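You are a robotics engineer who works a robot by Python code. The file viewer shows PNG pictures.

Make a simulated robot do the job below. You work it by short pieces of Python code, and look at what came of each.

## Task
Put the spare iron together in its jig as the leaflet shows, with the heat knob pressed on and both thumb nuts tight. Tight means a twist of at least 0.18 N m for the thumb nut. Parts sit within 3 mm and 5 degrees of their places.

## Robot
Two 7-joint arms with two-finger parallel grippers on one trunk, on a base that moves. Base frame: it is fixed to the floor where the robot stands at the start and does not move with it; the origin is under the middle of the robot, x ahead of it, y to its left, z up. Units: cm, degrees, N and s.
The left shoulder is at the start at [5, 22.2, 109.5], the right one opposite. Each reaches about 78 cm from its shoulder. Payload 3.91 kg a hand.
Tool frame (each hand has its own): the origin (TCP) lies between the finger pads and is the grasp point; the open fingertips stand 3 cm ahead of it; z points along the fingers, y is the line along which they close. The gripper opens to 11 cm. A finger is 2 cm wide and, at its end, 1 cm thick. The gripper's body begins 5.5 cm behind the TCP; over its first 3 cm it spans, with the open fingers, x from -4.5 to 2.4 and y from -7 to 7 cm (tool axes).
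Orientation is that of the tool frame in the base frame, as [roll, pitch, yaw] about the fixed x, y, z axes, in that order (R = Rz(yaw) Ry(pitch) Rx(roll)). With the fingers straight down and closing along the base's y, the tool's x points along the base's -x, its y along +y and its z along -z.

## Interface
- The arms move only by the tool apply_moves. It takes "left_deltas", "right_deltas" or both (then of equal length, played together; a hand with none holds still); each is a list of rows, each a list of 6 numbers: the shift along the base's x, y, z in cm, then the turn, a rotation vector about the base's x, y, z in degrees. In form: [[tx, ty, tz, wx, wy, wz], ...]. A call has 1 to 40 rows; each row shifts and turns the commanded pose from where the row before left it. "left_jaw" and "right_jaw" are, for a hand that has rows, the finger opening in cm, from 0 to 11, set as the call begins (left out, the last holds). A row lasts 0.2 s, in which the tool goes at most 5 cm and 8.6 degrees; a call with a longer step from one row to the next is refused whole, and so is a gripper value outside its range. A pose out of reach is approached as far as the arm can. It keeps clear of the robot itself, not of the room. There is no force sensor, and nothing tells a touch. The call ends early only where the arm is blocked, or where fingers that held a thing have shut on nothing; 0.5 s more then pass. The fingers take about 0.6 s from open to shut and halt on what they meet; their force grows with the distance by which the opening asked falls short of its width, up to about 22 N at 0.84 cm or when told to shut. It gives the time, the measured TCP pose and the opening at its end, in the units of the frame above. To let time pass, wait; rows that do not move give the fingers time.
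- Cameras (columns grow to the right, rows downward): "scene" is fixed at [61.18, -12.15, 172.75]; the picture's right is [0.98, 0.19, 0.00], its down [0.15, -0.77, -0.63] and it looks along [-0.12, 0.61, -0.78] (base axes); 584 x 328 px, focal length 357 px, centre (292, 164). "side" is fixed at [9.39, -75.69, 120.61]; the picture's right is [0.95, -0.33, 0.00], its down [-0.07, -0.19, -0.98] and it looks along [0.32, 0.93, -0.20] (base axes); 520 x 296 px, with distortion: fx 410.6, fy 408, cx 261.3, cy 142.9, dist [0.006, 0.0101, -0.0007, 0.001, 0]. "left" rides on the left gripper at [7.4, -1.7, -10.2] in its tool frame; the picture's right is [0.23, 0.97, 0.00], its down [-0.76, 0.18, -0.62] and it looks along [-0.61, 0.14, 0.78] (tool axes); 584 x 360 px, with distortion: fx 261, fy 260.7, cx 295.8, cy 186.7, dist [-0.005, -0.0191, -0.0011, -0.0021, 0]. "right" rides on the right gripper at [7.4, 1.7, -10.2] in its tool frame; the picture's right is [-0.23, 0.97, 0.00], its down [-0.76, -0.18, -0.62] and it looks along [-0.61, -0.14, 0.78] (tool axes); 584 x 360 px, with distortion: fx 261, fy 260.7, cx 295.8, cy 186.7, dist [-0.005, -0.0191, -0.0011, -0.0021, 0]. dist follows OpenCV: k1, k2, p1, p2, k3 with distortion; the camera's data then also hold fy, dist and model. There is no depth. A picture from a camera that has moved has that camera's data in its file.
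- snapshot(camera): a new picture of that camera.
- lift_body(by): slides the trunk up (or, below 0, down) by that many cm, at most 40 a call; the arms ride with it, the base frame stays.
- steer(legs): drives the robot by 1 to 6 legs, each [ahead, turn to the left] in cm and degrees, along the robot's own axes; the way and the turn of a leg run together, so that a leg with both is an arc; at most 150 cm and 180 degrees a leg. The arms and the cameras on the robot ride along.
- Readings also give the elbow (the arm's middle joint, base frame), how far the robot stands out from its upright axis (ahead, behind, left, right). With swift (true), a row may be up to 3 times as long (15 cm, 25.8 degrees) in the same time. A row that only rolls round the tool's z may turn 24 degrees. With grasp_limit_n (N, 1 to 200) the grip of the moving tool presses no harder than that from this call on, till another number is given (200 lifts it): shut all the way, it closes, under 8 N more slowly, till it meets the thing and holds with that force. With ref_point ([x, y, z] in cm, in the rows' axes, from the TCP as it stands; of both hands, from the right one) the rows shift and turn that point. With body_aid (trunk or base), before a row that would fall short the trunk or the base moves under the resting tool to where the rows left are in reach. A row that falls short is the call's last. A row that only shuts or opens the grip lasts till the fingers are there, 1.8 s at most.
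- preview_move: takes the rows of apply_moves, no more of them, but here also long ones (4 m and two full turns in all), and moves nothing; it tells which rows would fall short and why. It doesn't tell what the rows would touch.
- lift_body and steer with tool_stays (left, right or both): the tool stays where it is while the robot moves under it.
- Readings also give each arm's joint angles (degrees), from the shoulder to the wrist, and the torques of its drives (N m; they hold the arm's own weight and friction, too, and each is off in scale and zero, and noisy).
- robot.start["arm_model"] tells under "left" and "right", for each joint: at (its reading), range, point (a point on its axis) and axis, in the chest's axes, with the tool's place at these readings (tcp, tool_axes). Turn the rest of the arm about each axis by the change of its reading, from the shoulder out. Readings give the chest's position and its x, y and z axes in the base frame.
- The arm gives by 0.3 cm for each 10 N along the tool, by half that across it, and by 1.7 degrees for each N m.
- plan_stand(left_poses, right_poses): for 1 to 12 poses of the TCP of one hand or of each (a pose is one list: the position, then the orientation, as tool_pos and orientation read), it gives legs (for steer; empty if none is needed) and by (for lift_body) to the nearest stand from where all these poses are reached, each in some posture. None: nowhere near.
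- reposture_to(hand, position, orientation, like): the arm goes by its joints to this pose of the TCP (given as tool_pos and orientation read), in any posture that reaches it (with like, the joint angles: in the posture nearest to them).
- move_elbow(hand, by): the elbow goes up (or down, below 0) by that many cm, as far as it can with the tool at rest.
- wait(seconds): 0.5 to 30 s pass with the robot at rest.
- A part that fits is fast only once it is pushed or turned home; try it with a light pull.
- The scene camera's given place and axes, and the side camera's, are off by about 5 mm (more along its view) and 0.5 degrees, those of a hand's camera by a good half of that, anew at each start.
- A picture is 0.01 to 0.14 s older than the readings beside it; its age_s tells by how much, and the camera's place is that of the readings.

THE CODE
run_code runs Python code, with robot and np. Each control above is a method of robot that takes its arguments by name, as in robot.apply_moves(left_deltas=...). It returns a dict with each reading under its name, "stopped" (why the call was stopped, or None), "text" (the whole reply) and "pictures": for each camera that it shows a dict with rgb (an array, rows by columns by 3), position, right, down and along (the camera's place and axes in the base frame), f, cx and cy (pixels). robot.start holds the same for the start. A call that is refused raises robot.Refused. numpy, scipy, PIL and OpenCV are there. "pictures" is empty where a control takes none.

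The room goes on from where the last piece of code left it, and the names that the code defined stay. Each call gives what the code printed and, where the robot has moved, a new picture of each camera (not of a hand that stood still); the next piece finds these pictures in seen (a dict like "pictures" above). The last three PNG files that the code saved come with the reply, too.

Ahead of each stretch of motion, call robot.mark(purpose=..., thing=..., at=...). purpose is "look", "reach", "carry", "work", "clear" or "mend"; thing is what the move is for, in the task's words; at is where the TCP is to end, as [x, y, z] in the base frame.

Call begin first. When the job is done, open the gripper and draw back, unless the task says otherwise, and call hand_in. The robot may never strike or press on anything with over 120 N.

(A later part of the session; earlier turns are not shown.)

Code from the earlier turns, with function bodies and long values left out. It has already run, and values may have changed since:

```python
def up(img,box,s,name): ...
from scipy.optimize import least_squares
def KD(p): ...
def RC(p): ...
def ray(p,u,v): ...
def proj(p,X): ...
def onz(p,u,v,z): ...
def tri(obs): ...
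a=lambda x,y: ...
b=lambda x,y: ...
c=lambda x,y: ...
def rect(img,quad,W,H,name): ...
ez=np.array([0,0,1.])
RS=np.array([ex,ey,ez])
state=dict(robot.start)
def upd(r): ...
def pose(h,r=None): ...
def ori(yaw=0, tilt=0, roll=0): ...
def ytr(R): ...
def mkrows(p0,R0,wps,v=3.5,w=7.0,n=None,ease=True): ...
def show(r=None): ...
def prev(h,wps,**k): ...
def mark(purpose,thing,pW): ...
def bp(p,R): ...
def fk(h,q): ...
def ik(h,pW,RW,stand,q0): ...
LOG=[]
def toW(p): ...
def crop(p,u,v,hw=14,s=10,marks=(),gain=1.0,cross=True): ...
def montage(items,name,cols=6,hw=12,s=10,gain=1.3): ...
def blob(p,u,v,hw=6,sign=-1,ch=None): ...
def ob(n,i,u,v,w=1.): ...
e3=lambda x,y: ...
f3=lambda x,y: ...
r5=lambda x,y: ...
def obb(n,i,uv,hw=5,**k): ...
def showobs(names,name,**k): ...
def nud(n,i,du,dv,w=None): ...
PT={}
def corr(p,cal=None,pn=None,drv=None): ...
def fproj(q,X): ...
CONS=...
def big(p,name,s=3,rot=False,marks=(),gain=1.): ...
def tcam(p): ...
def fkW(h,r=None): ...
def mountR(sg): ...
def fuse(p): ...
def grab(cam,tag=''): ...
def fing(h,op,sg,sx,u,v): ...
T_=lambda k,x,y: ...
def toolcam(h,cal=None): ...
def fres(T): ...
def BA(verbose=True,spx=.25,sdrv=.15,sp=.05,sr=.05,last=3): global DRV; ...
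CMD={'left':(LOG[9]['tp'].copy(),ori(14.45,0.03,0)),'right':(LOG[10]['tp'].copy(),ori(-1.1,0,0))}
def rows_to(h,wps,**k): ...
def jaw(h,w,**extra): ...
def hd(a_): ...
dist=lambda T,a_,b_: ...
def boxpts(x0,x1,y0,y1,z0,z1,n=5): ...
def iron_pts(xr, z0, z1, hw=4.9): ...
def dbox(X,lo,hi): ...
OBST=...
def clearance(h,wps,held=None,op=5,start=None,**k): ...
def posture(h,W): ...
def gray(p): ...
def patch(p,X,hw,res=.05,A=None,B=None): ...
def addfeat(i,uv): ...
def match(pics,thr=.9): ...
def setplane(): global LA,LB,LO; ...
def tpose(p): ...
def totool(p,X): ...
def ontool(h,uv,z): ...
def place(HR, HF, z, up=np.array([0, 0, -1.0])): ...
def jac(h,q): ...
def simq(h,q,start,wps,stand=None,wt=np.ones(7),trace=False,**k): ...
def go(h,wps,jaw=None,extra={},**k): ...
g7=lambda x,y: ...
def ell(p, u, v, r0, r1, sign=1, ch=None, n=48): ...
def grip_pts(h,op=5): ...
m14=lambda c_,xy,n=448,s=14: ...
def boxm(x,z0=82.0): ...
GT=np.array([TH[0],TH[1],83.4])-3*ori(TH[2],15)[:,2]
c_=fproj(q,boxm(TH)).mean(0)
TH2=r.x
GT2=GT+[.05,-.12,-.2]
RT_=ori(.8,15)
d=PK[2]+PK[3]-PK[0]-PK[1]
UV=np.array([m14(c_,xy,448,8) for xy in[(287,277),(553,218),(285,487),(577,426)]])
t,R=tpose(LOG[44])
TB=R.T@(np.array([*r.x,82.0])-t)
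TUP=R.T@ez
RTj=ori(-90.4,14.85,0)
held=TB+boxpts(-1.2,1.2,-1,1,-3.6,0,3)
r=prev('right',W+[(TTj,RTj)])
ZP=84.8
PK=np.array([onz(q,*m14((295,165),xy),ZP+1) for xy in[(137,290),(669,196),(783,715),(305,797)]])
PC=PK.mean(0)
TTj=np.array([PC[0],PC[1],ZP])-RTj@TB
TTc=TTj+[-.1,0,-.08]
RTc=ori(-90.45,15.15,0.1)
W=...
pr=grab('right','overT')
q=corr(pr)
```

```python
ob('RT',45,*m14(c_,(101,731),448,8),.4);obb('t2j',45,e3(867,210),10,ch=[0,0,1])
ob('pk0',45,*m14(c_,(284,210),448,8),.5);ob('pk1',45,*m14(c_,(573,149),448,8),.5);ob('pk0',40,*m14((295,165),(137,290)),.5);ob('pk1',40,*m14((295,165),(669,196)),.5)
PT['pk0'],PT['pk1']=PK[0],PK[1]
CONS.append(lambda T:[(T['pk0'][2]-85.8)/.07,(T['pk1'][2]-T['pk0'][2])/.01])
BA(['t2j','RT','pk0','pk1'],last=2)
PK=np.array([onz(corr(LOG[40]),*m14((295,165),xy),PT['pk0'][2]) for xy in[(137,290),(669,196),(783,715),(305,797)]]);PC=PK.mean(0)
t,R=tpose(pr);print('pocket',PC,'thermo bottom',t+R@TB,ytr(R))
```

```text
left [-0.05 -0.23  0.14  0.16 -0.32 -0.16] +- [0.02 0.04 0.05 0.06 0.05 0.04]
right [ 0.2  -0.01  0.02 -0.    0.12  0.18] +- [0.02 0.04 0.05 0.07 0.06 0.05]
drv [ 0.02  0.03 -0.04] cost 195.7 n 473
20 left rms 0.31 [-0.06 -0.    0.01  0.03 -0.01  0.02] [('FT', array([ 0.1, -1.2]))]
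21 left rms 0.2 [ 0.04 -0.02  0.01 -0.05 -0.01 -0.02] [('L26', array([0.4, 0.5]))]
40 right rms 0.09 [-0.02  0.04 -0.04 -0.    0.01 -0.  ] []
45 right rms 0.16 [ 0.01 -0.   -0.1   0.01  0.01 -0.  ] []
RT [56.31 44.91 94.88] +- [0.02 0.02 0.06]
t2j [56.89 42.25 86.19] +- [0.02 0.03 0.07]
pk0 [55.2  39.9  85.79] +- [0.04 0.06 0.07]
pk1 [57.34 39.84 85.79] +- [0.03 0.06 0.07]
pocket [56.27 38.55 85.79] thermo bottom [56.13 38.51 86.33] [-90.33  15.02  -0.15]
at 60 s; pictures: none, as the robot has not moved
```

```python
T3=TTc+[.13,.04,1.6-.38]
go('right',[(T3,RTc)],n=1)
pr=grab('right','rimT');match([pr['i']]);q=corr(pr)
uv=fproj(q,PT['RT'])[0];e_=ell(pr,*blob(pr,*uv,14),4,11);print(uv,e_);ob('RT',pr['i'],*e_[0],.4);obb('t2j',pr['i'],fproj(q,PT['t2j'])[0],10,ch=[0,0,1])
BA([],last=1);q=corr(pr)
t,R=tpose(pr);print('pocket',PC,'thermo bottom',t+R@TB,ytr(R))
montage([('T',pr,*c_,list(fproj(q,PK))+[e_[0]])],'b.png',cols=1,hw=56,s=8,gain=2)
```

```text
pic 46 right fused [56.31 39.34 90.35] [-90.24  14.98  -0.12] fk [56.3  39.42 90.42] cmd [56.31 39.31 90.15] [-90.45  15.15   0.1 ]
46 ['L27']
[241.48 186.16] (array([239.99, 190.82]), (10.8, 17.5))
left [-0.05 -0.24  0.14  0.16 -0.32 -0.16] +- [0.02 0.04 0.05 0.06 0.05 0.04]
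right [ 0.2  -0.02  0.03  0.    0.11  0.17] +- [0.02 0.04 0.05 0.06 0.05 0.05]
drv [ 0.02  0.04 -0.04] cost 203.1 n 479
20 left rms 0.3 [-0.06 -0.    0.01  0.03 -0.01  0.02] [('FT', array([ 0.1, -1.2]))]
21 left rms 0.2 [ 0.05 -0.02  0.01 -0.05 -0.01 -0.02] [('L26', array([0.4, 0.5]))]
46 right rms 0.29 [ 0.02 -0.02 -0.1  -0.03 -0.01 -0.01] []
pocket [56.27 38.55 85.79] thermo bottom [56.32 38.59 86.04] [-90.25  15.01  -0.11]
at 61 s; pictures: scene, right, side, b.png
```

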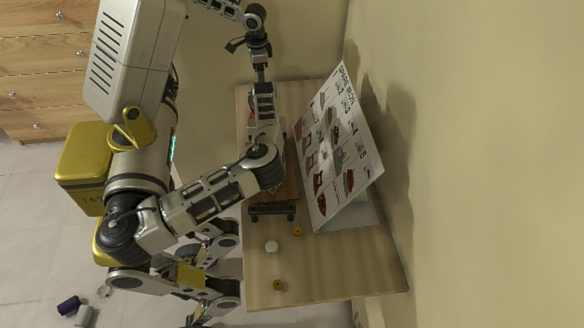

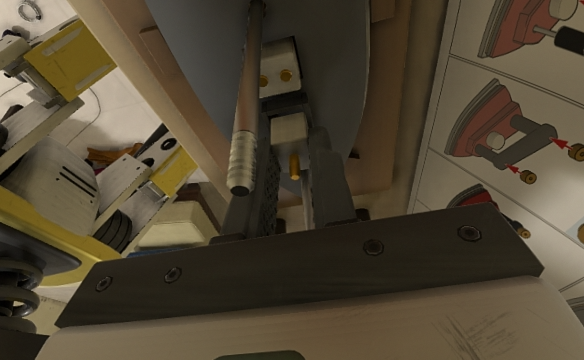

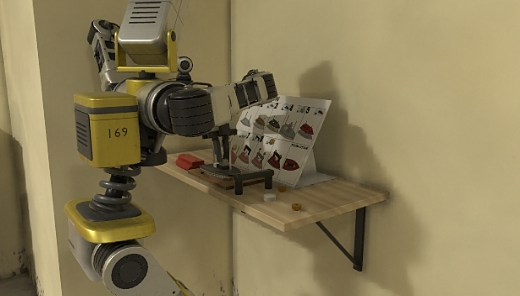

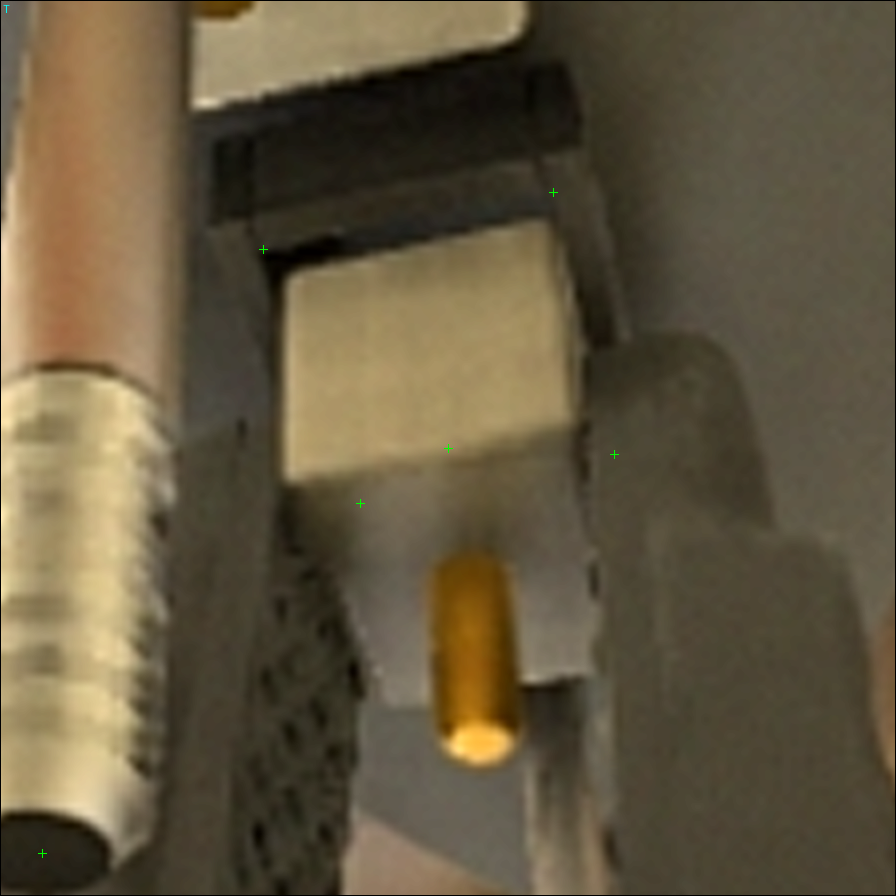

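```python
T4=T3+[-.055,-.04,0]
go('right',[(T4+[0,0,-.12],RTc),(T4+[0,0,-1.22],RTc)],v=.35)
pr=grab('right','inT');match([pr['i']]);q=corr(pr);show()
uv=fproj(q,PT['RT'])[0];obb('t2j',pr['i'],fproj(q,PT['t2j'])[0],10,ch=[0,0,1]);obb('t1j',pr['i'],fproj(q,PT['t1j'])[0],9,ch=[0,0,1])
BA([],last=1);q=corr(pr)
t,R=tpose(pr);print('pocket',PC,'thermo bottom',t+R@TB,ytr(R))
montage([('T',pr,*c_,list(fproj(q,PK)))],'b.png',cols=1,hw=56,s=8,gain=2)
```

```text
pic 47 right fused [56.26 39.28 89.26] [-90.27  15.05   0.04] fk [56.28 39.41 89.29] cmd [56.26 39.27 88.93] [-90.45  15.15   0.1 ]
47 ['L27']
t 61.9 stopped None
left [ 56.01  64.98 100.16] [4.8 0.2 0.1] open 7.5 elbow [ 29.6   71.32 129.06] 
   q [1.2, 131.0, -8.5, 117.0, 125.8, -67.7, 22.1] tau [6.17, 7.84, 3.83, -3.26, -0.01, -0.03, -0.02]
right [56.27 39.28 89.29] [-90.2  15.    0. ] open 1.88 elbow [ 54.39  16.   112.57] 
   q [97.1, -20.2, -101.3, 71.9, -79.3, 94.1, -0.5] tau [10.37, 0.92, 5.29, -0.91, -0.23, -0.12, 0.07]
left [-0.05 -0.23  0.12  0.17 -0.32 -0.16] +- [0.02 0.04 0.05 0.06 0.05 0.04]
right [ 0.2  -0.02  0.02  0.01  0.12  0.17] +- [0.02 0.04 0.05 0.06 0.05 0.05]
drv [ 0.03  0.04 -0.04] cost 208.3 n 485
20 left rms 0.3 [-0.06 -0.01  0.01  0.03 -0.01  0.02] [('FT', array([ 0.1, -1.2]))]
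21 left rms 0.2 [ 0.05 -0.02  0.01 -0.05 -0.01 -0.02] [('L26', array([0.4, 0.5]))]
47 right rms 0.07 [ 0.03  0.02 -0.1   0.01  0.02  0.01] []
pocket [56.27 38.55 85.79] thermo bottom [56.29 38.58 84.95] [-90.26  15.04   0.02]
at 62 s; pictures: scene, right, side, b.png
```

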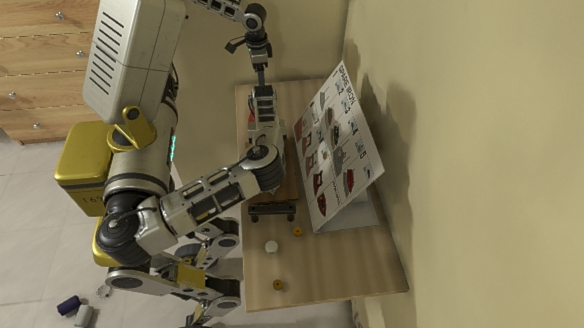

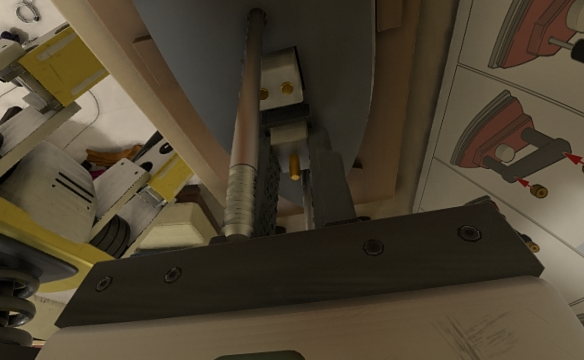

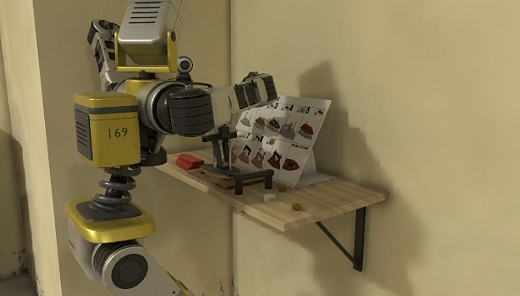

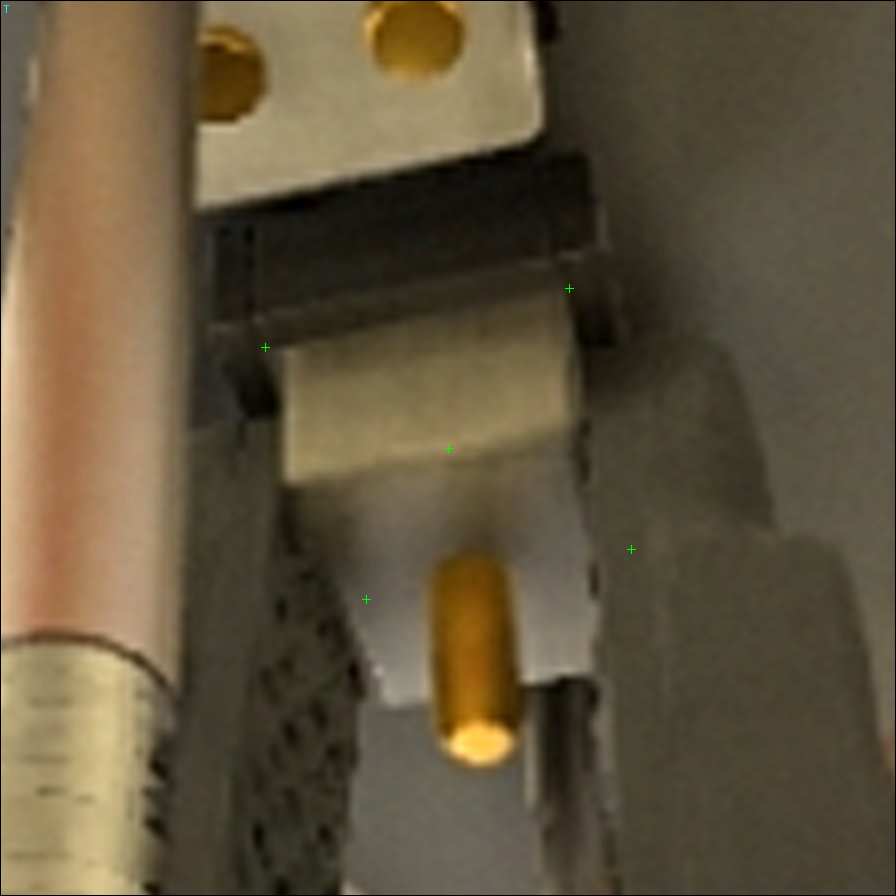

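```python
ek=[(0,ell(LOG[0],*a(258,980)[1:],4,9,-1,ch=[0,0,1])),(3,ell(LOG[3],*r5(272,530),7,15,-1,ch=[0,1,0])),(6,ell(LOG[6],*e3(512,210),9,16,-1,ch=[0,1,0])),(4,ell(LOG[4],342,21,10,18,-1,ch=[0,1,0]))];print(ek)
KN,res=tri([(corr(LOG[i]),*e_[0]) for i,e_ in ek]);print(KN,res)
mark('clear','thermostat',T4+[3,0,6])
jaw('right',3.6)
pr=grab('right','relT')
montage([('T',LOG[47],*c_),('T',pr,*c_)],'b.png',cols=2,hw=50,s=7,gain=2)
GK=np.array([KN[0],KN[1],85.3])
W=[(T4+[0,0,3],RTc),(T4+[3.3,-1,6.5],ori(-90,12)),([59,27,98],ori(-90,4)),(GK+[0,0,5.5],ori(-90))]
clearance('right',W,op=3.6)
W=[(T4+[0,0,8.6],ori(-90,12)),([56,30,100],ori(-90,5)),(GK+[0,1.5,10],ori(-90)),(GK+[0,0,5],ori(-90))]
clearance('right',W,op=5)
```

```text
[(0, (array([271.04, 246.11]), (11.9, 12.9))), (3, (array([473.75, 106.08]), (17.2, 25.8))), (6, (array([170.07,  69.42]), (21.0, 28.1))), (4, (array([342.06,  21.44]), (25.9, 29.2)))]
[54.18 11.34 83.17] [-0.1 -0.3 -0.2 -0.   0.1 -0.1 -0.1  0.1]
opening 3.62 None
pic 48 right fused [56.29 39.29 89.03] [-90.11  15.04  -0.02] fk [56.28 39.39 89.12] cmd [56.26 39.27 88.93] [-90.45  15.15   0.1 ]
12 rows {'leaf': (8.1, 0), 'wallB': (21.7, 3), 'wallL': (30.2, 0), 'rodF': (0.1, 4), 'rodR': (1.4, 0), 'red': (10.9, 0), 'handle': (3.7, 9), 'jig': (2.5, 0), 'other': (5.5, 1)}
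14 rows {'leaf': (7.6, 0), 'wallB': (24.9, 0), 'wallL': (30.3, 0), 'rodF': (1.8, 4), 'rodR': (1.5, 0), 'red': (11.2, 0), 'handle': (6.1, 12), 'jig': (2.7, 0), 'other': (5.5, 1)}
at 63 s; pictures: scene, right, side, b.png
```

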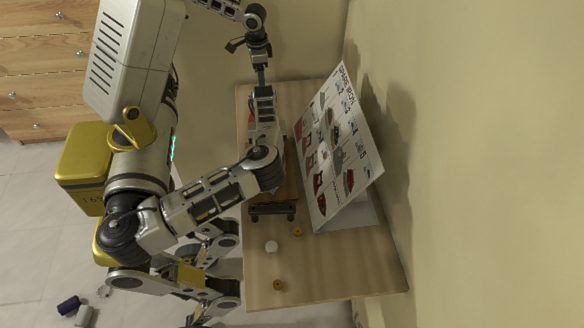

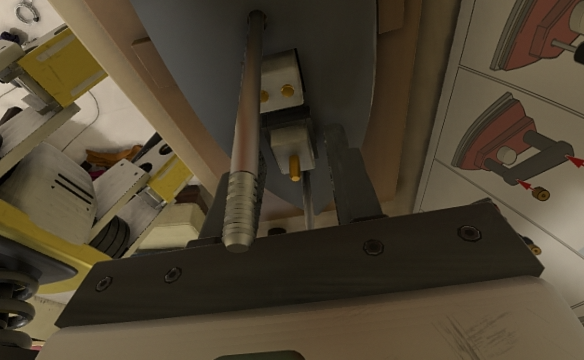

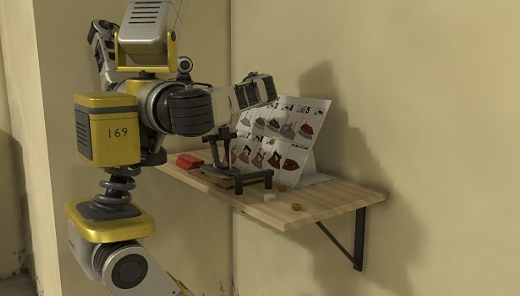

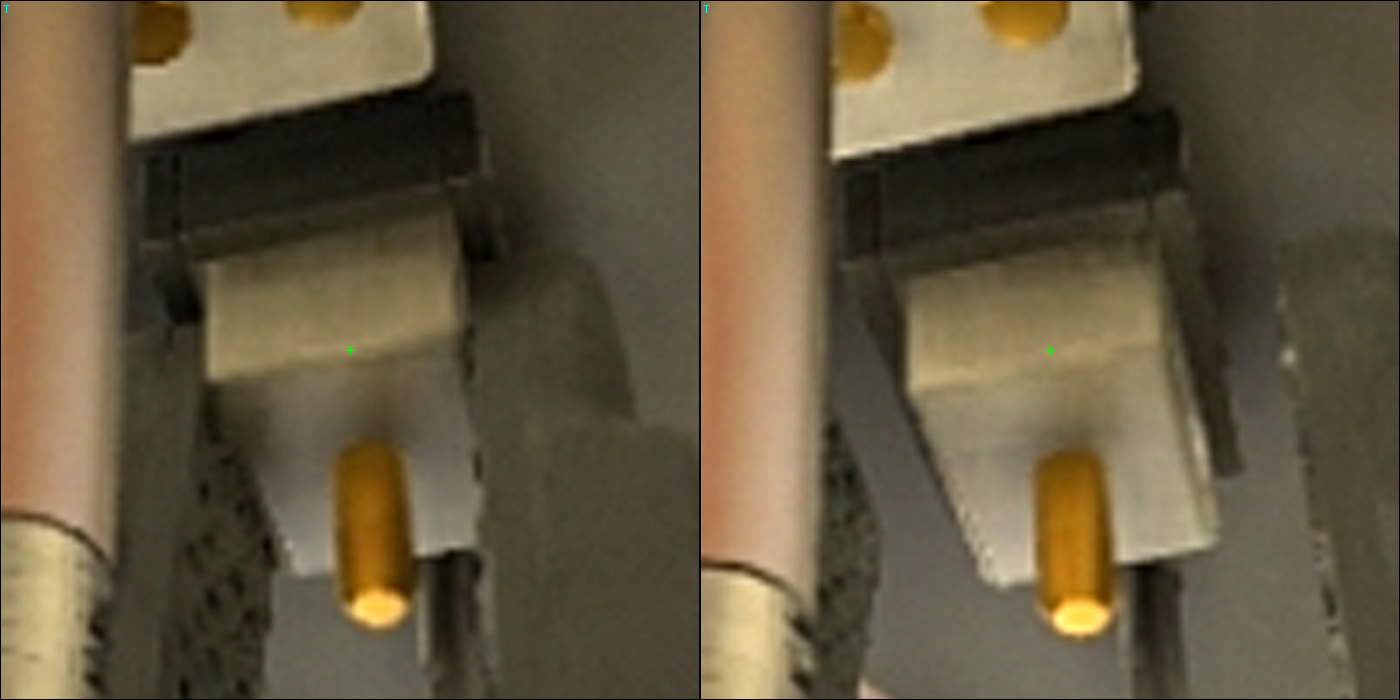

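```python
mark('reach','heat knob',GK)
go('right',W,jaw=5.2,v=4)
pr=grab('right','hoverK');pl=grab('left','preC')
CMD['left']=((CMD['left'][0]+[0,0,.15]+pl['tp'])/2,CMD['left'][1])
ax=PT['red1']-PT['red3'];ywC=np.degrees(np.arctan2(ax[1],ax[0]));GC=PT['red3']+5.2*hd(ywC);GC[2]=87.0;print(GC,ywC)
W=[(GC+[0,0,4.5],ori(ywC))]
clearance('left',W,op=7,w=8)
mark('reach','red cover',GC)
go('left',W,jaw=6.5,w=8);show()
pl=grab('left','hoverC');big(pl,'a.png',marks=fproj(corr(pl),[PT[n] for n in['red1','red2','red3']]),gain=1.3)
big(pr,'b.png',marks=fproj(corr(pr),[KN,PT['nut1'],PT['nut2']]),gain=1.3)
montage([('2',LOG[2],450,112),('1',LOG[1],195,160),('31',LOG[31],390,55)],'c.png',cols=3,hw=36,s=8,gain=1.4)
```

```text
pic 49 right fused [54.26 11.42 90.39] [-90.04  -0.25  -0.17] fk [54.2  11.49 90.49] cmd [54.18 11.34 90.3 ] [-90.  -0.   0.]
pic 50 left fused [ 55.99  64.98 100.15] [ 4.87 -0.01  0.25] fk [ 55.97  65.05 100.23] cmd [ 56.  65. 100.] [ 5. -0.  0.]
[55.11 60.37 87.  ] 87.57271191039747
12 rows {'leaf': (9.1, 11), 'wallB': (25.4, 7), 'wallL': (10.9, 0), 'rodF': (16.2, 11), 'rodR': (7.5, 11), 'red': (3.3, 11), 'handle': (30.4, 11), 'jig': (9.7, 11), 'other': (28.1, 11)}
elbow Y max 71.2 q end [-18. 152. -13. 127. 140. -34. 101.]
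t 68.6 stopped None
left [55.06 60.4  91.39] [87.7 -0.   0. ] open 6.51 elbow [ 34.81  70.57 128.35] 
   q [-14.8, 132.5, -5.5, 126.5, 116.0, -49.6, 119.3] tau [6.93, 7.29, 3.41, -2.52, -0.06, 0.06, -0.03]
right [54.28 11.56 90.37] [-90.1  -0.2  -0.2] open 5.2 elbow [ 47.89 -16.85 110.36] 
   q [93.5, 47.7, -94.3, 129.7, -89.0, 87.1, -9.1] tau [10.59, -0.12, 6.9, -0.05, 0.03, 0.01, 0.15]
pic 51 left fused [55.05 60.49 91.37] [87.81  0.01  0.04] fk [55.11 60.51 91.51] cmd [55.11 60.37 91.5 ] [87.57 -0.    0.  ]
at 69 s; pictures: scene, right, left, side, a.png, b.png, c.png
```

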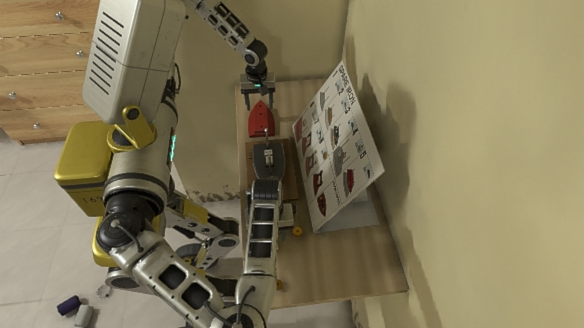

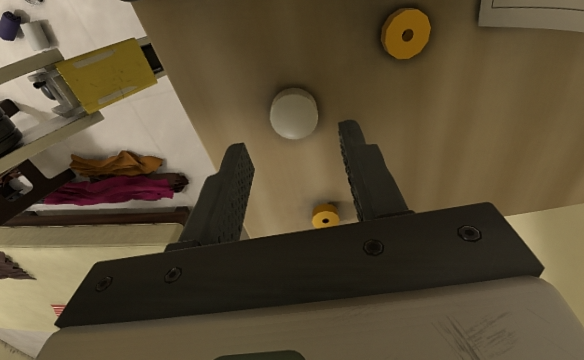

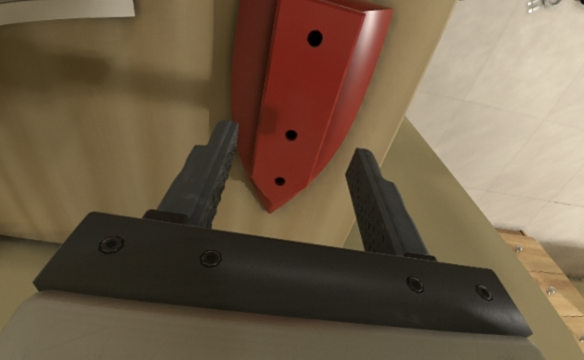

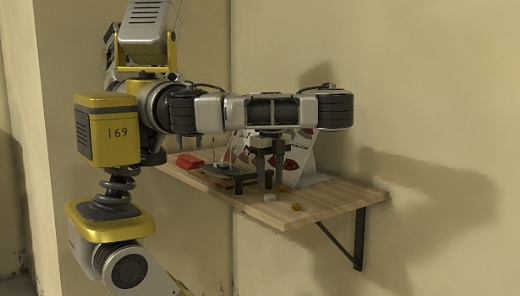

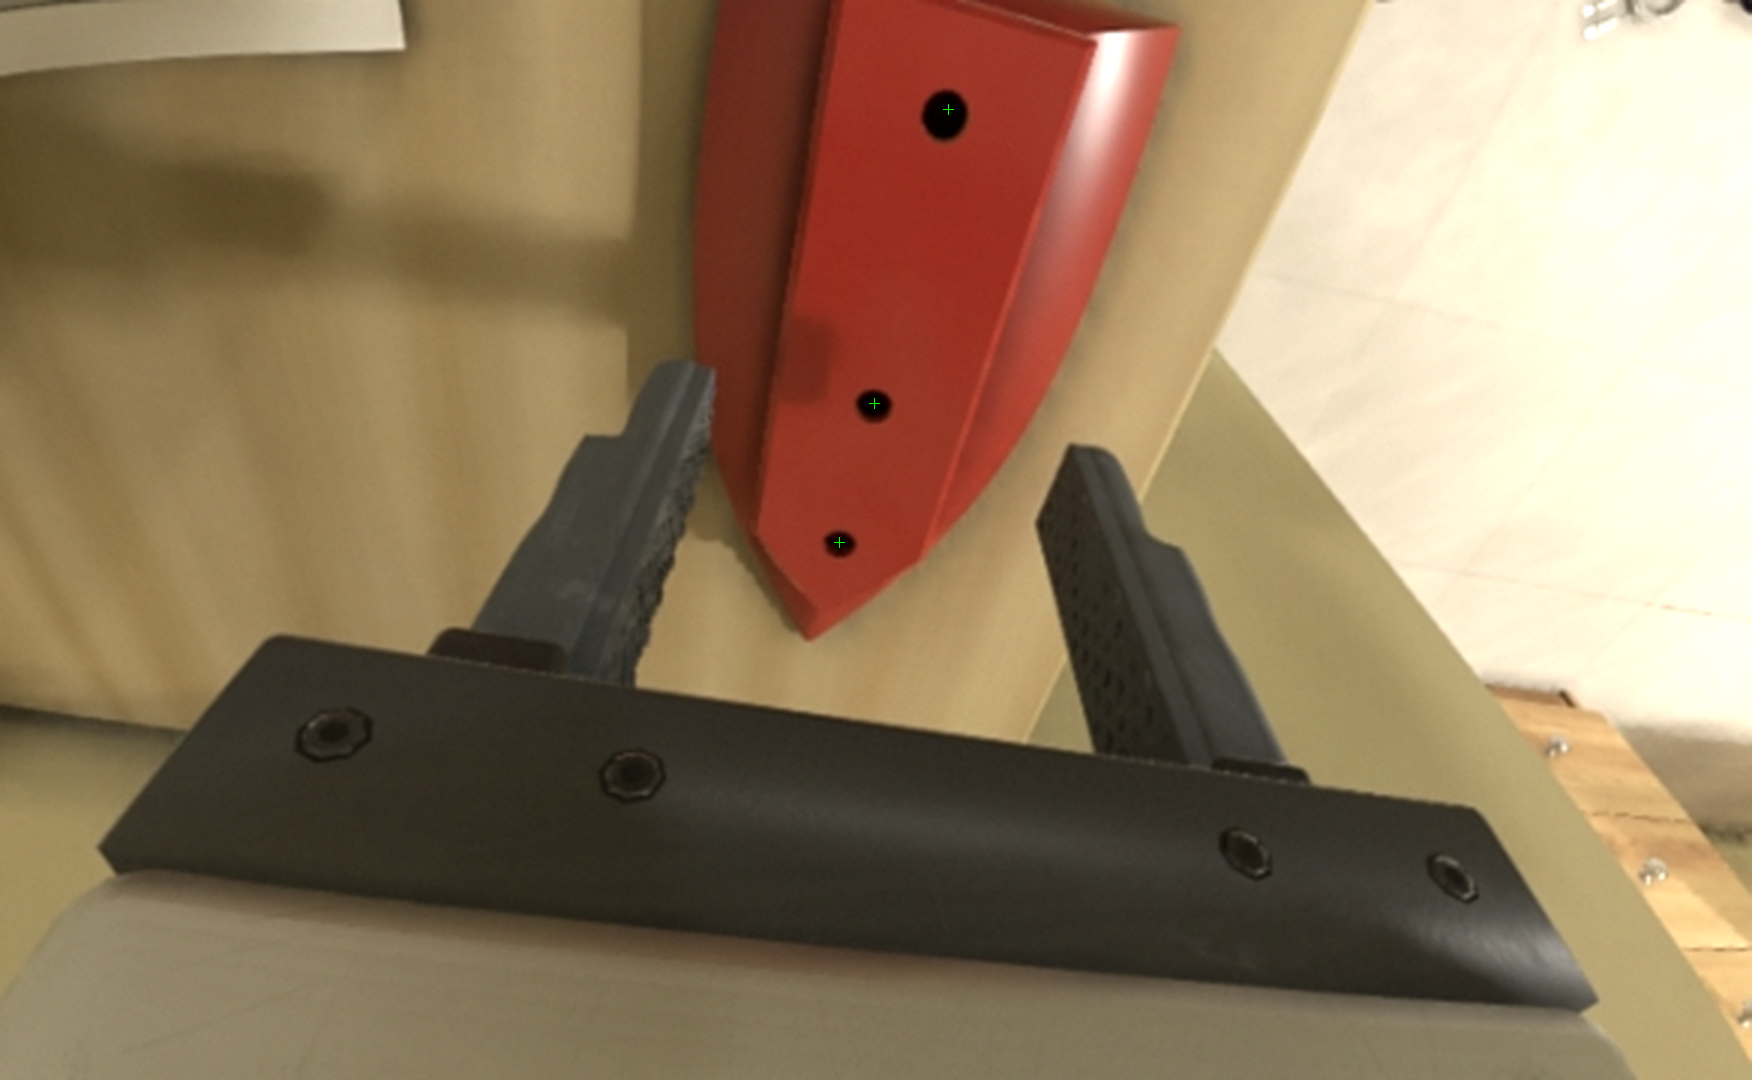

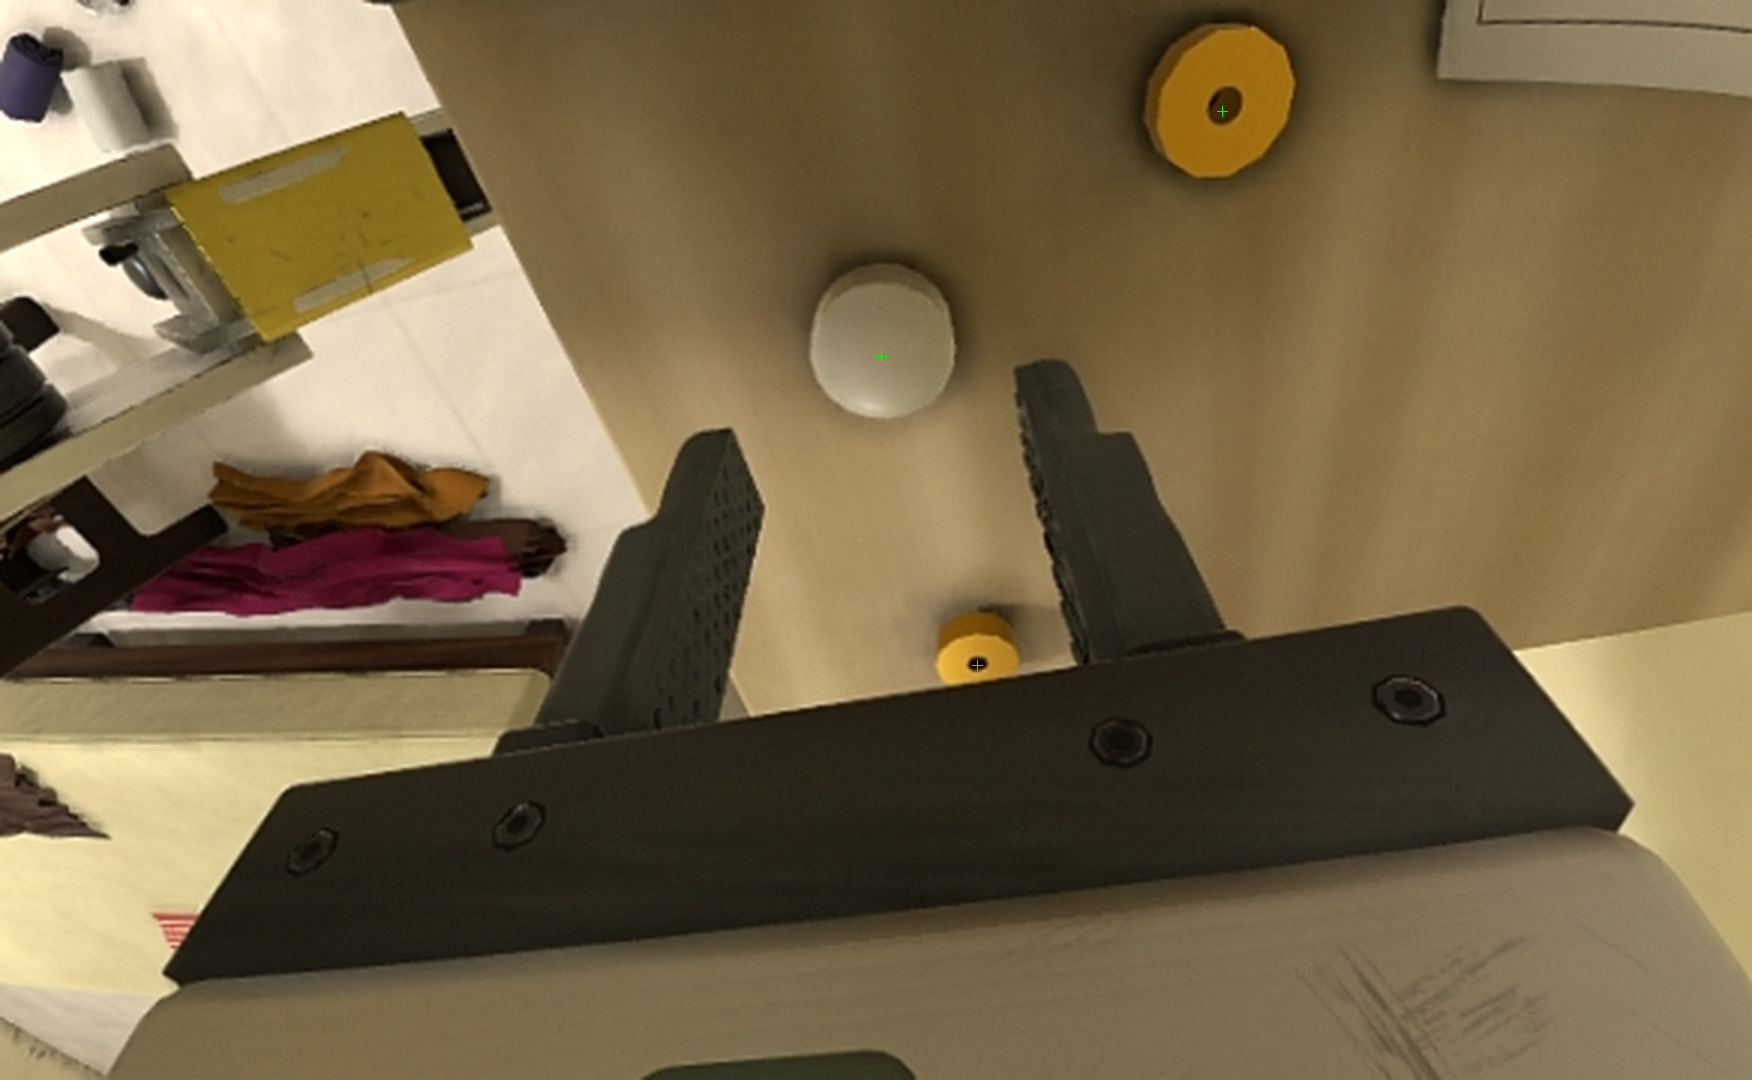

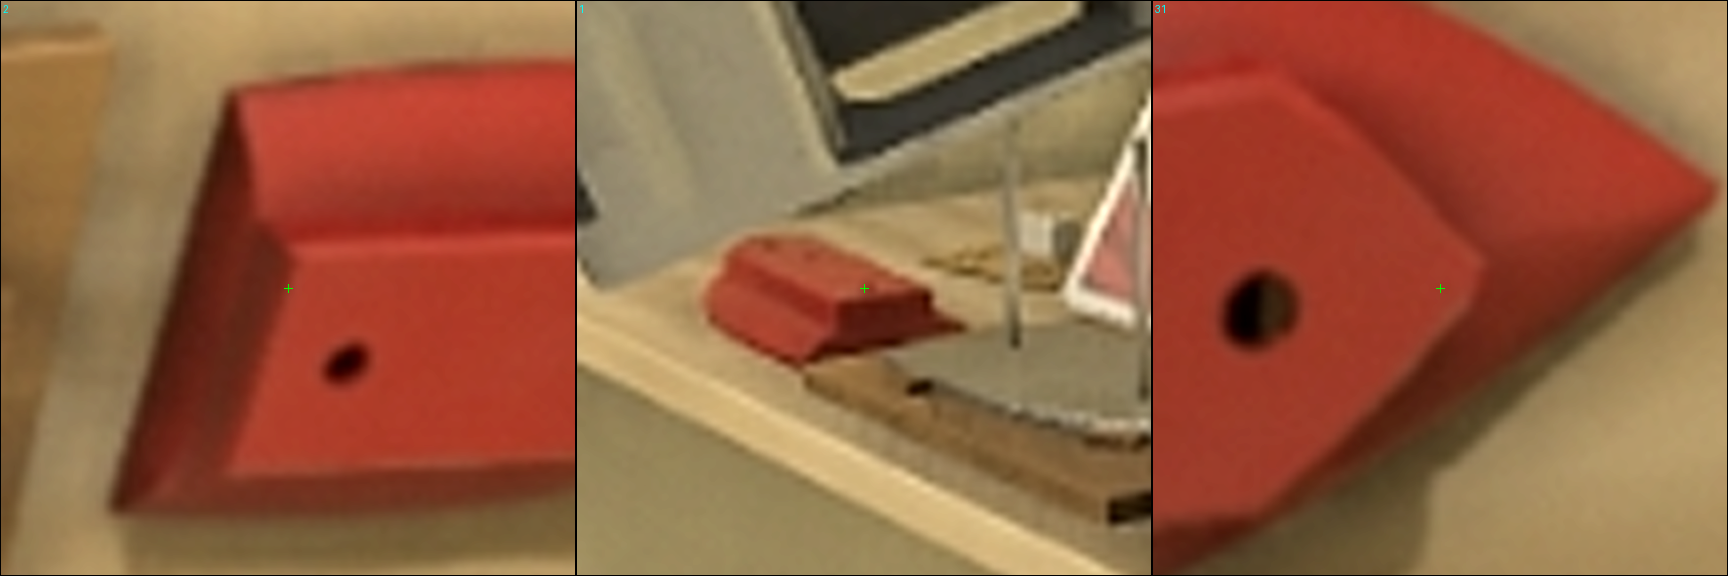

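```python
for n,xy,r_ in[('red1',(840,544),(3,7)),('red2',(874,405),(3.5,8)),('red3',(945,115),(5,11))]: ob(n,51,*ell(LOG[51],*e3(*xy),*r_)[0])
e1=ell(LOG[49],*e3(1225,105),3.5,9);e2=ell(LOG[49],*e3(978,663),1.5,5);print(e1,e2);ob('nut1',49,*e1[0]);ob('nut2',49,*e2[0])
for i,e_ in ek: ob('knob',i,*e_[0],.5)
e1=ell(LOG[49],*e3(883,349),19,27,-1,ch=[0,0,1]);print(e1);ob('knob',49,*e1[0],.3)
BA(['red1','red2','red3','nut1','nut2','knob','h1','h2'],last=2)
ax=PT['red1']-PT['red3'];ywC=np.degrees(np.arctan2(ax[1],ax[0]));GC=PT['red3']+5.2*hd(ywC);GC[2]=86.72
off=tpose(LOG[51])[0]-CMD['left'][0];print(GC,ywC,off)
GCc=GC-off
go('left',[(GCc,ori(ywC-.15))],v=2)
pl=grab('left','preC');q=corr(pl)
U={n:ell(pl,*blob(pl,*fproj(q,PT[n])[0],14,ch=[1,-1,0]),*r_) for n,r_ in[('red1',(3,8)),('red2',(4,10)),('red3',(6,13))]};print(U,[fproj(q,PT[n])[0] for n in U])
if max(np.linalg.norm(U[n][0]-fproj(q,PT[n])[0]) for n in U)<4:
    for n in U: ob(n,pl['i'],*U[n][0])
    jaw('left',0);pl=grab('left','gripC')
show()
```

```text
(array([407.88,  34.73]), (10.5, 13.6)) (array([325.35, 220.78]), (4.9, 6.4))
(array([293.68, 116.31]), (45.0, 48.4))
left [-0.05 -0.24  0.11  0.17 -0.32 -0.16] +- [0.02 0.04 0.05 0.06 0.05 0.04]
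right [ 0.2  -0.03  0.02  0.01  0.1   0.17] +- [0.02 0.04 0.05 0.06 0.05 0.05]
drv [ 0.04  0.05 -0.04] cost 219.3 n 502
20 left rms 0.31 [-0.06 -0.01  0.    0.03 -0.01  0.02] [('FT', array([ 0.1, -1.2]))]
21 left rms 0.2 [ 0.05 -0.02  0.01 -0.05 -0.01 -0.02] [('L26', array([0.4, 0.5]))]
49 right rms 0.25 [-0.02 -0.07 -0.02 -0.01  0.01  0.01] []
51 left rms 0.15 [-0.01 -0.07  0.02 -0.01  0.   -0.02] []
nut1 [61.85 14.89 83.35] +- [0.03 0.03 0.07]
nut2 [54.77  0.79 83.35] +- [0.04 0.04 0.07]
h1 [50.24 20.98 87.95] +- [0.03 0.03 0.06]
h2 [60.58 19.96 87.95] +- [0.03 0.03 0.06]
red1 [55.32 65.57 84.81] +- [0.03 0.03 0.07]
red2 [55.14 61.38 84.81] +- [0.02 0.03 0.07]
red3 [54.89 55.19 84.81] +- [0.02 0.02 0.07]
knob [54.2  11.37 83.14] +- [0.05 0.04 0.09]
[55.11 60.39 86.72] 87.64619328351704 [-0.06  0.05 -0.11]
elbow Y max 70.7 q end [-25. 133.  -5. 126. 109. -42. 124.]
pic 52 left fused [55.15 60.42 86.75] [87.61 -0.05 -0.05] fk [55.13 60.51 86.86] cmd [55.17 60.34 86.83] [87.5 -0.   0. ]
{'red1': (array([276.82, 223.57]), (9.2, 12.8)), 'red2': (array([290.59, 173.61]), (12.5, 15.4)), 'red3': (array([322.19,  56.73]), (19.6, 21.7))} [array([278.14, 223.88]), array([292.14, 173.9 ]), array([324.01,  57.68])]
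opening 4.74 None
pic 53 left fused [55.09 60.43 86.81] [87.65 -0.05 -0.06] fk [55.09 60.52 86.86] cmd [55.17 60.34 86.83] [87.5 -0.   0. ]
t 70.7 stopped None
left [55.12 60.36 86.76] [87.6 -0.   0. ] open 4.74 elbow [ 37.85  70.79 126.76] 
   q [-25.0, 132.2, -4.8, 126.0, 108.5, -42.0, 124.4] tau [8.1, 6.53, 2.98, -1.82, -0.09, 0.03, 0.04]
right [54.29 11.56 90.37] [-90.1  -0.2  -0.2] open 5.2 elbow [ 47.89 -16.85 110.36] 
   q [93.5, 47.7, -94.3, 129.7, -89.0, 87.1, -9.1] tau [10.74, 0.06, 6.35, -0.26, 0.0, -0.03, 0.08]
at 71 s; pictures: scene, left, side
```

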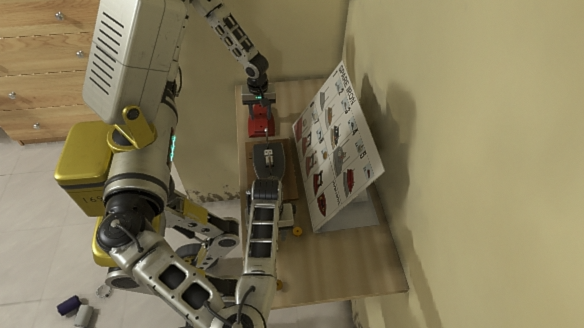

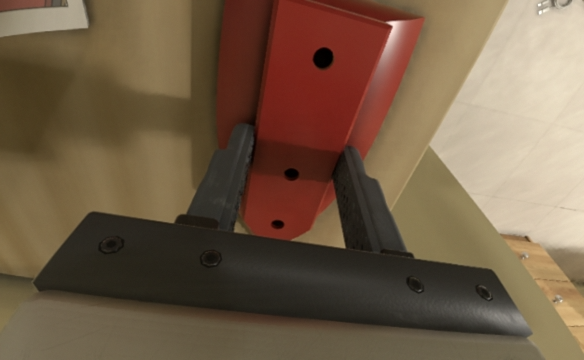

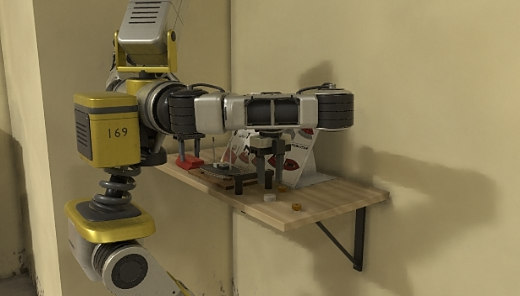

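```python
BA(['red1','red2','red3'],last=1)
U53={n:ell(LOG[53],*U[n][0],*r_)[0] for n,r_ in[('red1',(3,8)),('red2',(4,10)),('red3',(6,13))]};print(U53)
HR=ontool('left',U53['red3'],totool(LOG[52],PT['red3'])[2]);HF=ontool('left',U53['red1'],totool(LOG[52],PT['red1'])[2]);HM=ontool('left',U53['red2'],totool(LOG[52],PT['red2'])[2]);print(HR,HM,HF,np.linalg.norm(HR-HF))
TC,RCv=place(HR,HF,94.88+2.85+.7);print(TC,ytr(RCv))
OBST['red']=([0,0,0],[1,1,1]);OBST['jig']=([48.5,24.5,82],[63.5,50.5,85])
TCc=TC+[0,-.1,0]
W=[(GCc+[0,0,5.5],ori(80)),([55.5,57.5,100.5],ori(5)),([56,49,101.6],ori(-65)),(TCc,RCv)]
clearance('left',W,iron_pts(5.2,1.9,4.8),w=8);r=prev('left',W+[(TCc-[0,0,11],RCv)],w=8)
o=simq('left',state['left_joint angles'],CMD['left'],W,trace=True,w=8)
```

```text
left [-0.05 -0.24  0.12  0.17 -0.31 -0.17] +- [0.02 0.04 0.05 0.06 0.04 0.04]
right [ 0.2  -0.02  0.02  0.01  0.11  0.17] +- [0.02 0.04 0.05 0.06 0.05 0.05]
drv [ 0.04  0.05 -0.04] cost 222.1 n 508
20 left rms 0.31 [-0.06 -0.    0.01  0.03 -0.01  0.02] [('FT', array([ 0.1, -1.2]))]
21 left rms 0.2 [ 0.05 -0.02  0.01 -0.05 -0.01 -0.01] [('L26', array([0.4, 0.5]))]
52 left rms 0.05 [-0.07  0.01 -0.01  0.    0.    0.  ] []
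red1 [55.34 65.56 84.81] +- [0.02 0.03 0.06]
red2 [55.15 61.38 84.81] +- [0.02 0.02 0.06]
red3 [54.91 55.19 84.8 ] +- [0.02 0.02 0.06]
{'red1': array([277.14, 224.02]), 'red2': array([290.92, 174.11]), 'red3': array([322.72,  57.43])}
[ 5.23 -0.01  1.94] [-0.98 -0.01  1.93] [-5.17 -0.01  1.93] 10.403719060406818
[ 56.3   39.7  100.37] [-90.34  -0.06   0.  ]
24 rows {'leaf': (6.2, 0), 'wallB': (21.3, 12), 'wallL': (11.3, 0), 'rodF': (0.7, 23), 'rodR': (0.7, 23), 'red': (108.7, 0), 'handle': (9.6, 23), 'jig': (1.7, 1), 'other': (6.6, 23)}
every row is in reach
[-20. 132.  -5. 126. 112. -46. 120.] [ 36.65  70.94 127.3 ]
[-13. 131.  -4. 126. 116. -53. 112.] [ 34.36  71.2  127.99]
[-10. 130.  -3. 126. 117. -57. 104.] [ 33.33  71.59 127.87]
[ -8. 129.  -2. 126. 118. -60.  96.] [ 32.57  71.93 127.66]
[ -6. 128.  -0. 125. 119. -63.  88.] [ 32.05  72.23 127.41]
[ -6. 127.   2. 125. 119. -66.  81.] [ 31.72  72.5  127.14]
[ -5. 126.   4. 125. 120. -69.  74.] [ 31.56  72.72 126.87]
[ -5. 125.   6. 125. 120. -71.  67.] [ 31.54  72.91 126.61]
[ -6. 125.   8. 124. 120. -72.  60.] [ 31.63  73.07 126.37]
[ -6. 124.  10. 124. 120. -74.  53.] [ 31.81  73.19 126.14]
[ -7. 124.  13. 124. 120. -75.  46.] [ 32.06  73.29 125.93]
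[ -8. 123.  15. 124. 120. -76.  39.] [ 32.35  73.36 125.75]
[-10. 123.  17. 124. 120. -76.  33.] [ 32.71  73.36 125.64]
[-11. 123.  19. 124. 120. -77.  26.] [ 33.14  73.28 125.62]
[-13. 124.  22. 125. 121. -77.  20.] [ 33.64  73.11 125.68]
[-15. 124.  25. 125. 121. -77.  13.] [ 34.22  72.86 125.84]
[-17. 125.  27. 125. 122. -77.   7.] [ 34.89  72.5  126.07]
[-19. 126.  30. 125. 122. -76.   1.] [ 35.66  72.02 126.38]
[-21. 128.  33. 125. 123. -75.  -5.] [ 36.53  71.43 126.74]
[-24. 130.  36. 125. 124. -75. -10.] [ 37.51  70.69 127.15]
[-27. 133.  40. 125. 124. -73. -15.] [ 38.78  69.6  127.69]
[-30. 138.  44. 124. 125. -71. -19.] [ 40.69  67.67 128.49]
[-34. 143.  48. 123. 126. -68. -22.] [ 42.92  65.1  129.17]
[-36. 146.  50. 122. 127. -67. -24.] [ 44.01  63.71 129.38]
at 71 s; pictures: scene, side
```

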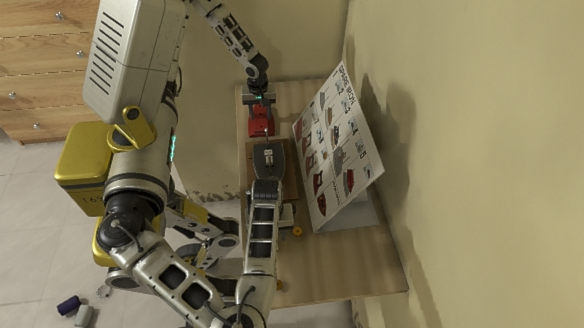

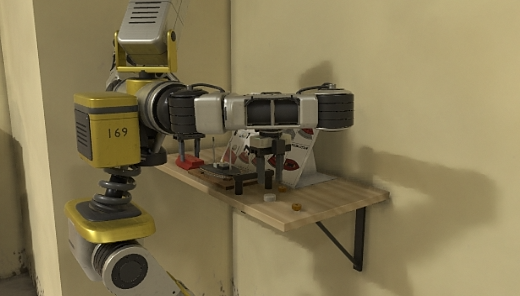

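```python
mark('carry','red cover',[56.3,39.7,89.6])
r=go('left',[W[0],([55.5,57.5,100],ori(15))],w=8);print(RS@state['left_elbow'],state['stands out'])
pl=grab('left','midC');print(blob(pl,*U53['red1'],10,ch=[1,-1,0]),blob(pl,*U53['red3'],16,ch=[1,-1,0]))
if not r['stopped'] and state['stands out'][2]<56 and np.linalg.norm(np.array(blob(pl,*U53['red1'],10,ch=[1,-1,0]))-U53['red1'])<2:
    go('left',W[2:],w=8);show()
    pl=grab('left','overC');match([pl['i']]);BA(['FT','RT'],last=1)
    t,R=tpose(pl);print('holes',t+R@HR,t+R@HF);q=corr(pl)
    montage([('R',pl,*U53['red3'],fproj(q,PT['RT'])),('F',pl,*U53['red1'],fproj(q,PT['FT']))],'a.png',cols=2,hw=20,s=14,gain=1.5)
```

```text
elbow Y max 73.0 q end [ -8. 125.  12. 125. 121. -73.  52.]
[ 32.23  73.01 126.16] [38.1, 29.3, 54.1, 48.9]
pic 54 left fused [55.38 57.52 99.84] [14.83 -0.07 -0.01] fk [55.41 57.61 99.95] cmd [ 55.5  57.5 100. ] [15. -0.  0.]
(np.float64(276.9839479451391), np.float64(223.11561265751214)) (np.float64(322.7123480039917), np.float64(57.96033593923255))
elbow Y max 73.4 q end [-36. 146.  51. 122. 127. -67. -24.]
t 76.8 stopped None
left [ 56.    39.69 100.23] [-90.2  -0.2   0.1] open 4.74 elbow [ 45.61  65.23 126.8 ] 
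   q [-44.0, 142.1, 59.1, 122.8, 120.5, -73.5, -18.7] tau [10.8, 1.09, 4.1, -2.97, 0.08, -0.05, -0.03]
right [54.28 11.56 90.36] [-90.1  -0.2  -0.2] open 5.2 elbow [ 48.02 -16.89 110.64] 
   q [93.4, 47.7, -94.4, 129.7, -89.2, 87.0, -9.1] tau [10.44, 0.3, 6.52, -0.15, 0.02, 0.0, 0.1]
pic 55 left fused [ 56.09  39.54 100.3 ] [-90.17  -0.27   0.08] fk [ 56.07  39.51 100.33] cmd [ 56.3   39.6  100.37] [-90.34  -0.06   0.  ]
55 ['L1', 'L4', 'L14', 'L18', 'L19', 'L20', 'L26', 'L27']
left [-0.04 -0.23  0.12  0.17 -0.31 -0.17] +- [0.02 0.04 0.04 0.06 0.04 0.04]
right [ 0.2  -0.02  0.02  0.01  0.11  0.17] +- [0.02 0.04 0.05 0.06 0.05 0.04]
drv [ 0.03  0.05 -0.04] cost 228.3 n 524
20 left rms 0.3 [-0.07  0.    0.    0.03 -0.    0.02] [('FT', array([ 0.1, -1.2]))]
21 left rms 0.21 [ 0.04 -0.01  0.01 -0.05 -0.01 -0.01] [('L26', array([0.4, 0.5]))]
55 left rms 0.08 [ 0.09 -0.04  0.01  0.   -0.02 -0.  ] []
FT [56.25 34.53 94.91] +- [0.02 0.02 0.06]
RT [56.31 44.93 94.91] +- [0.02 0.02 0.06]
holes [56.18 44.73 98.4 ] [56.15 34.33 98.36]
at 77 s; pictures: scene, left, side, a.png
```

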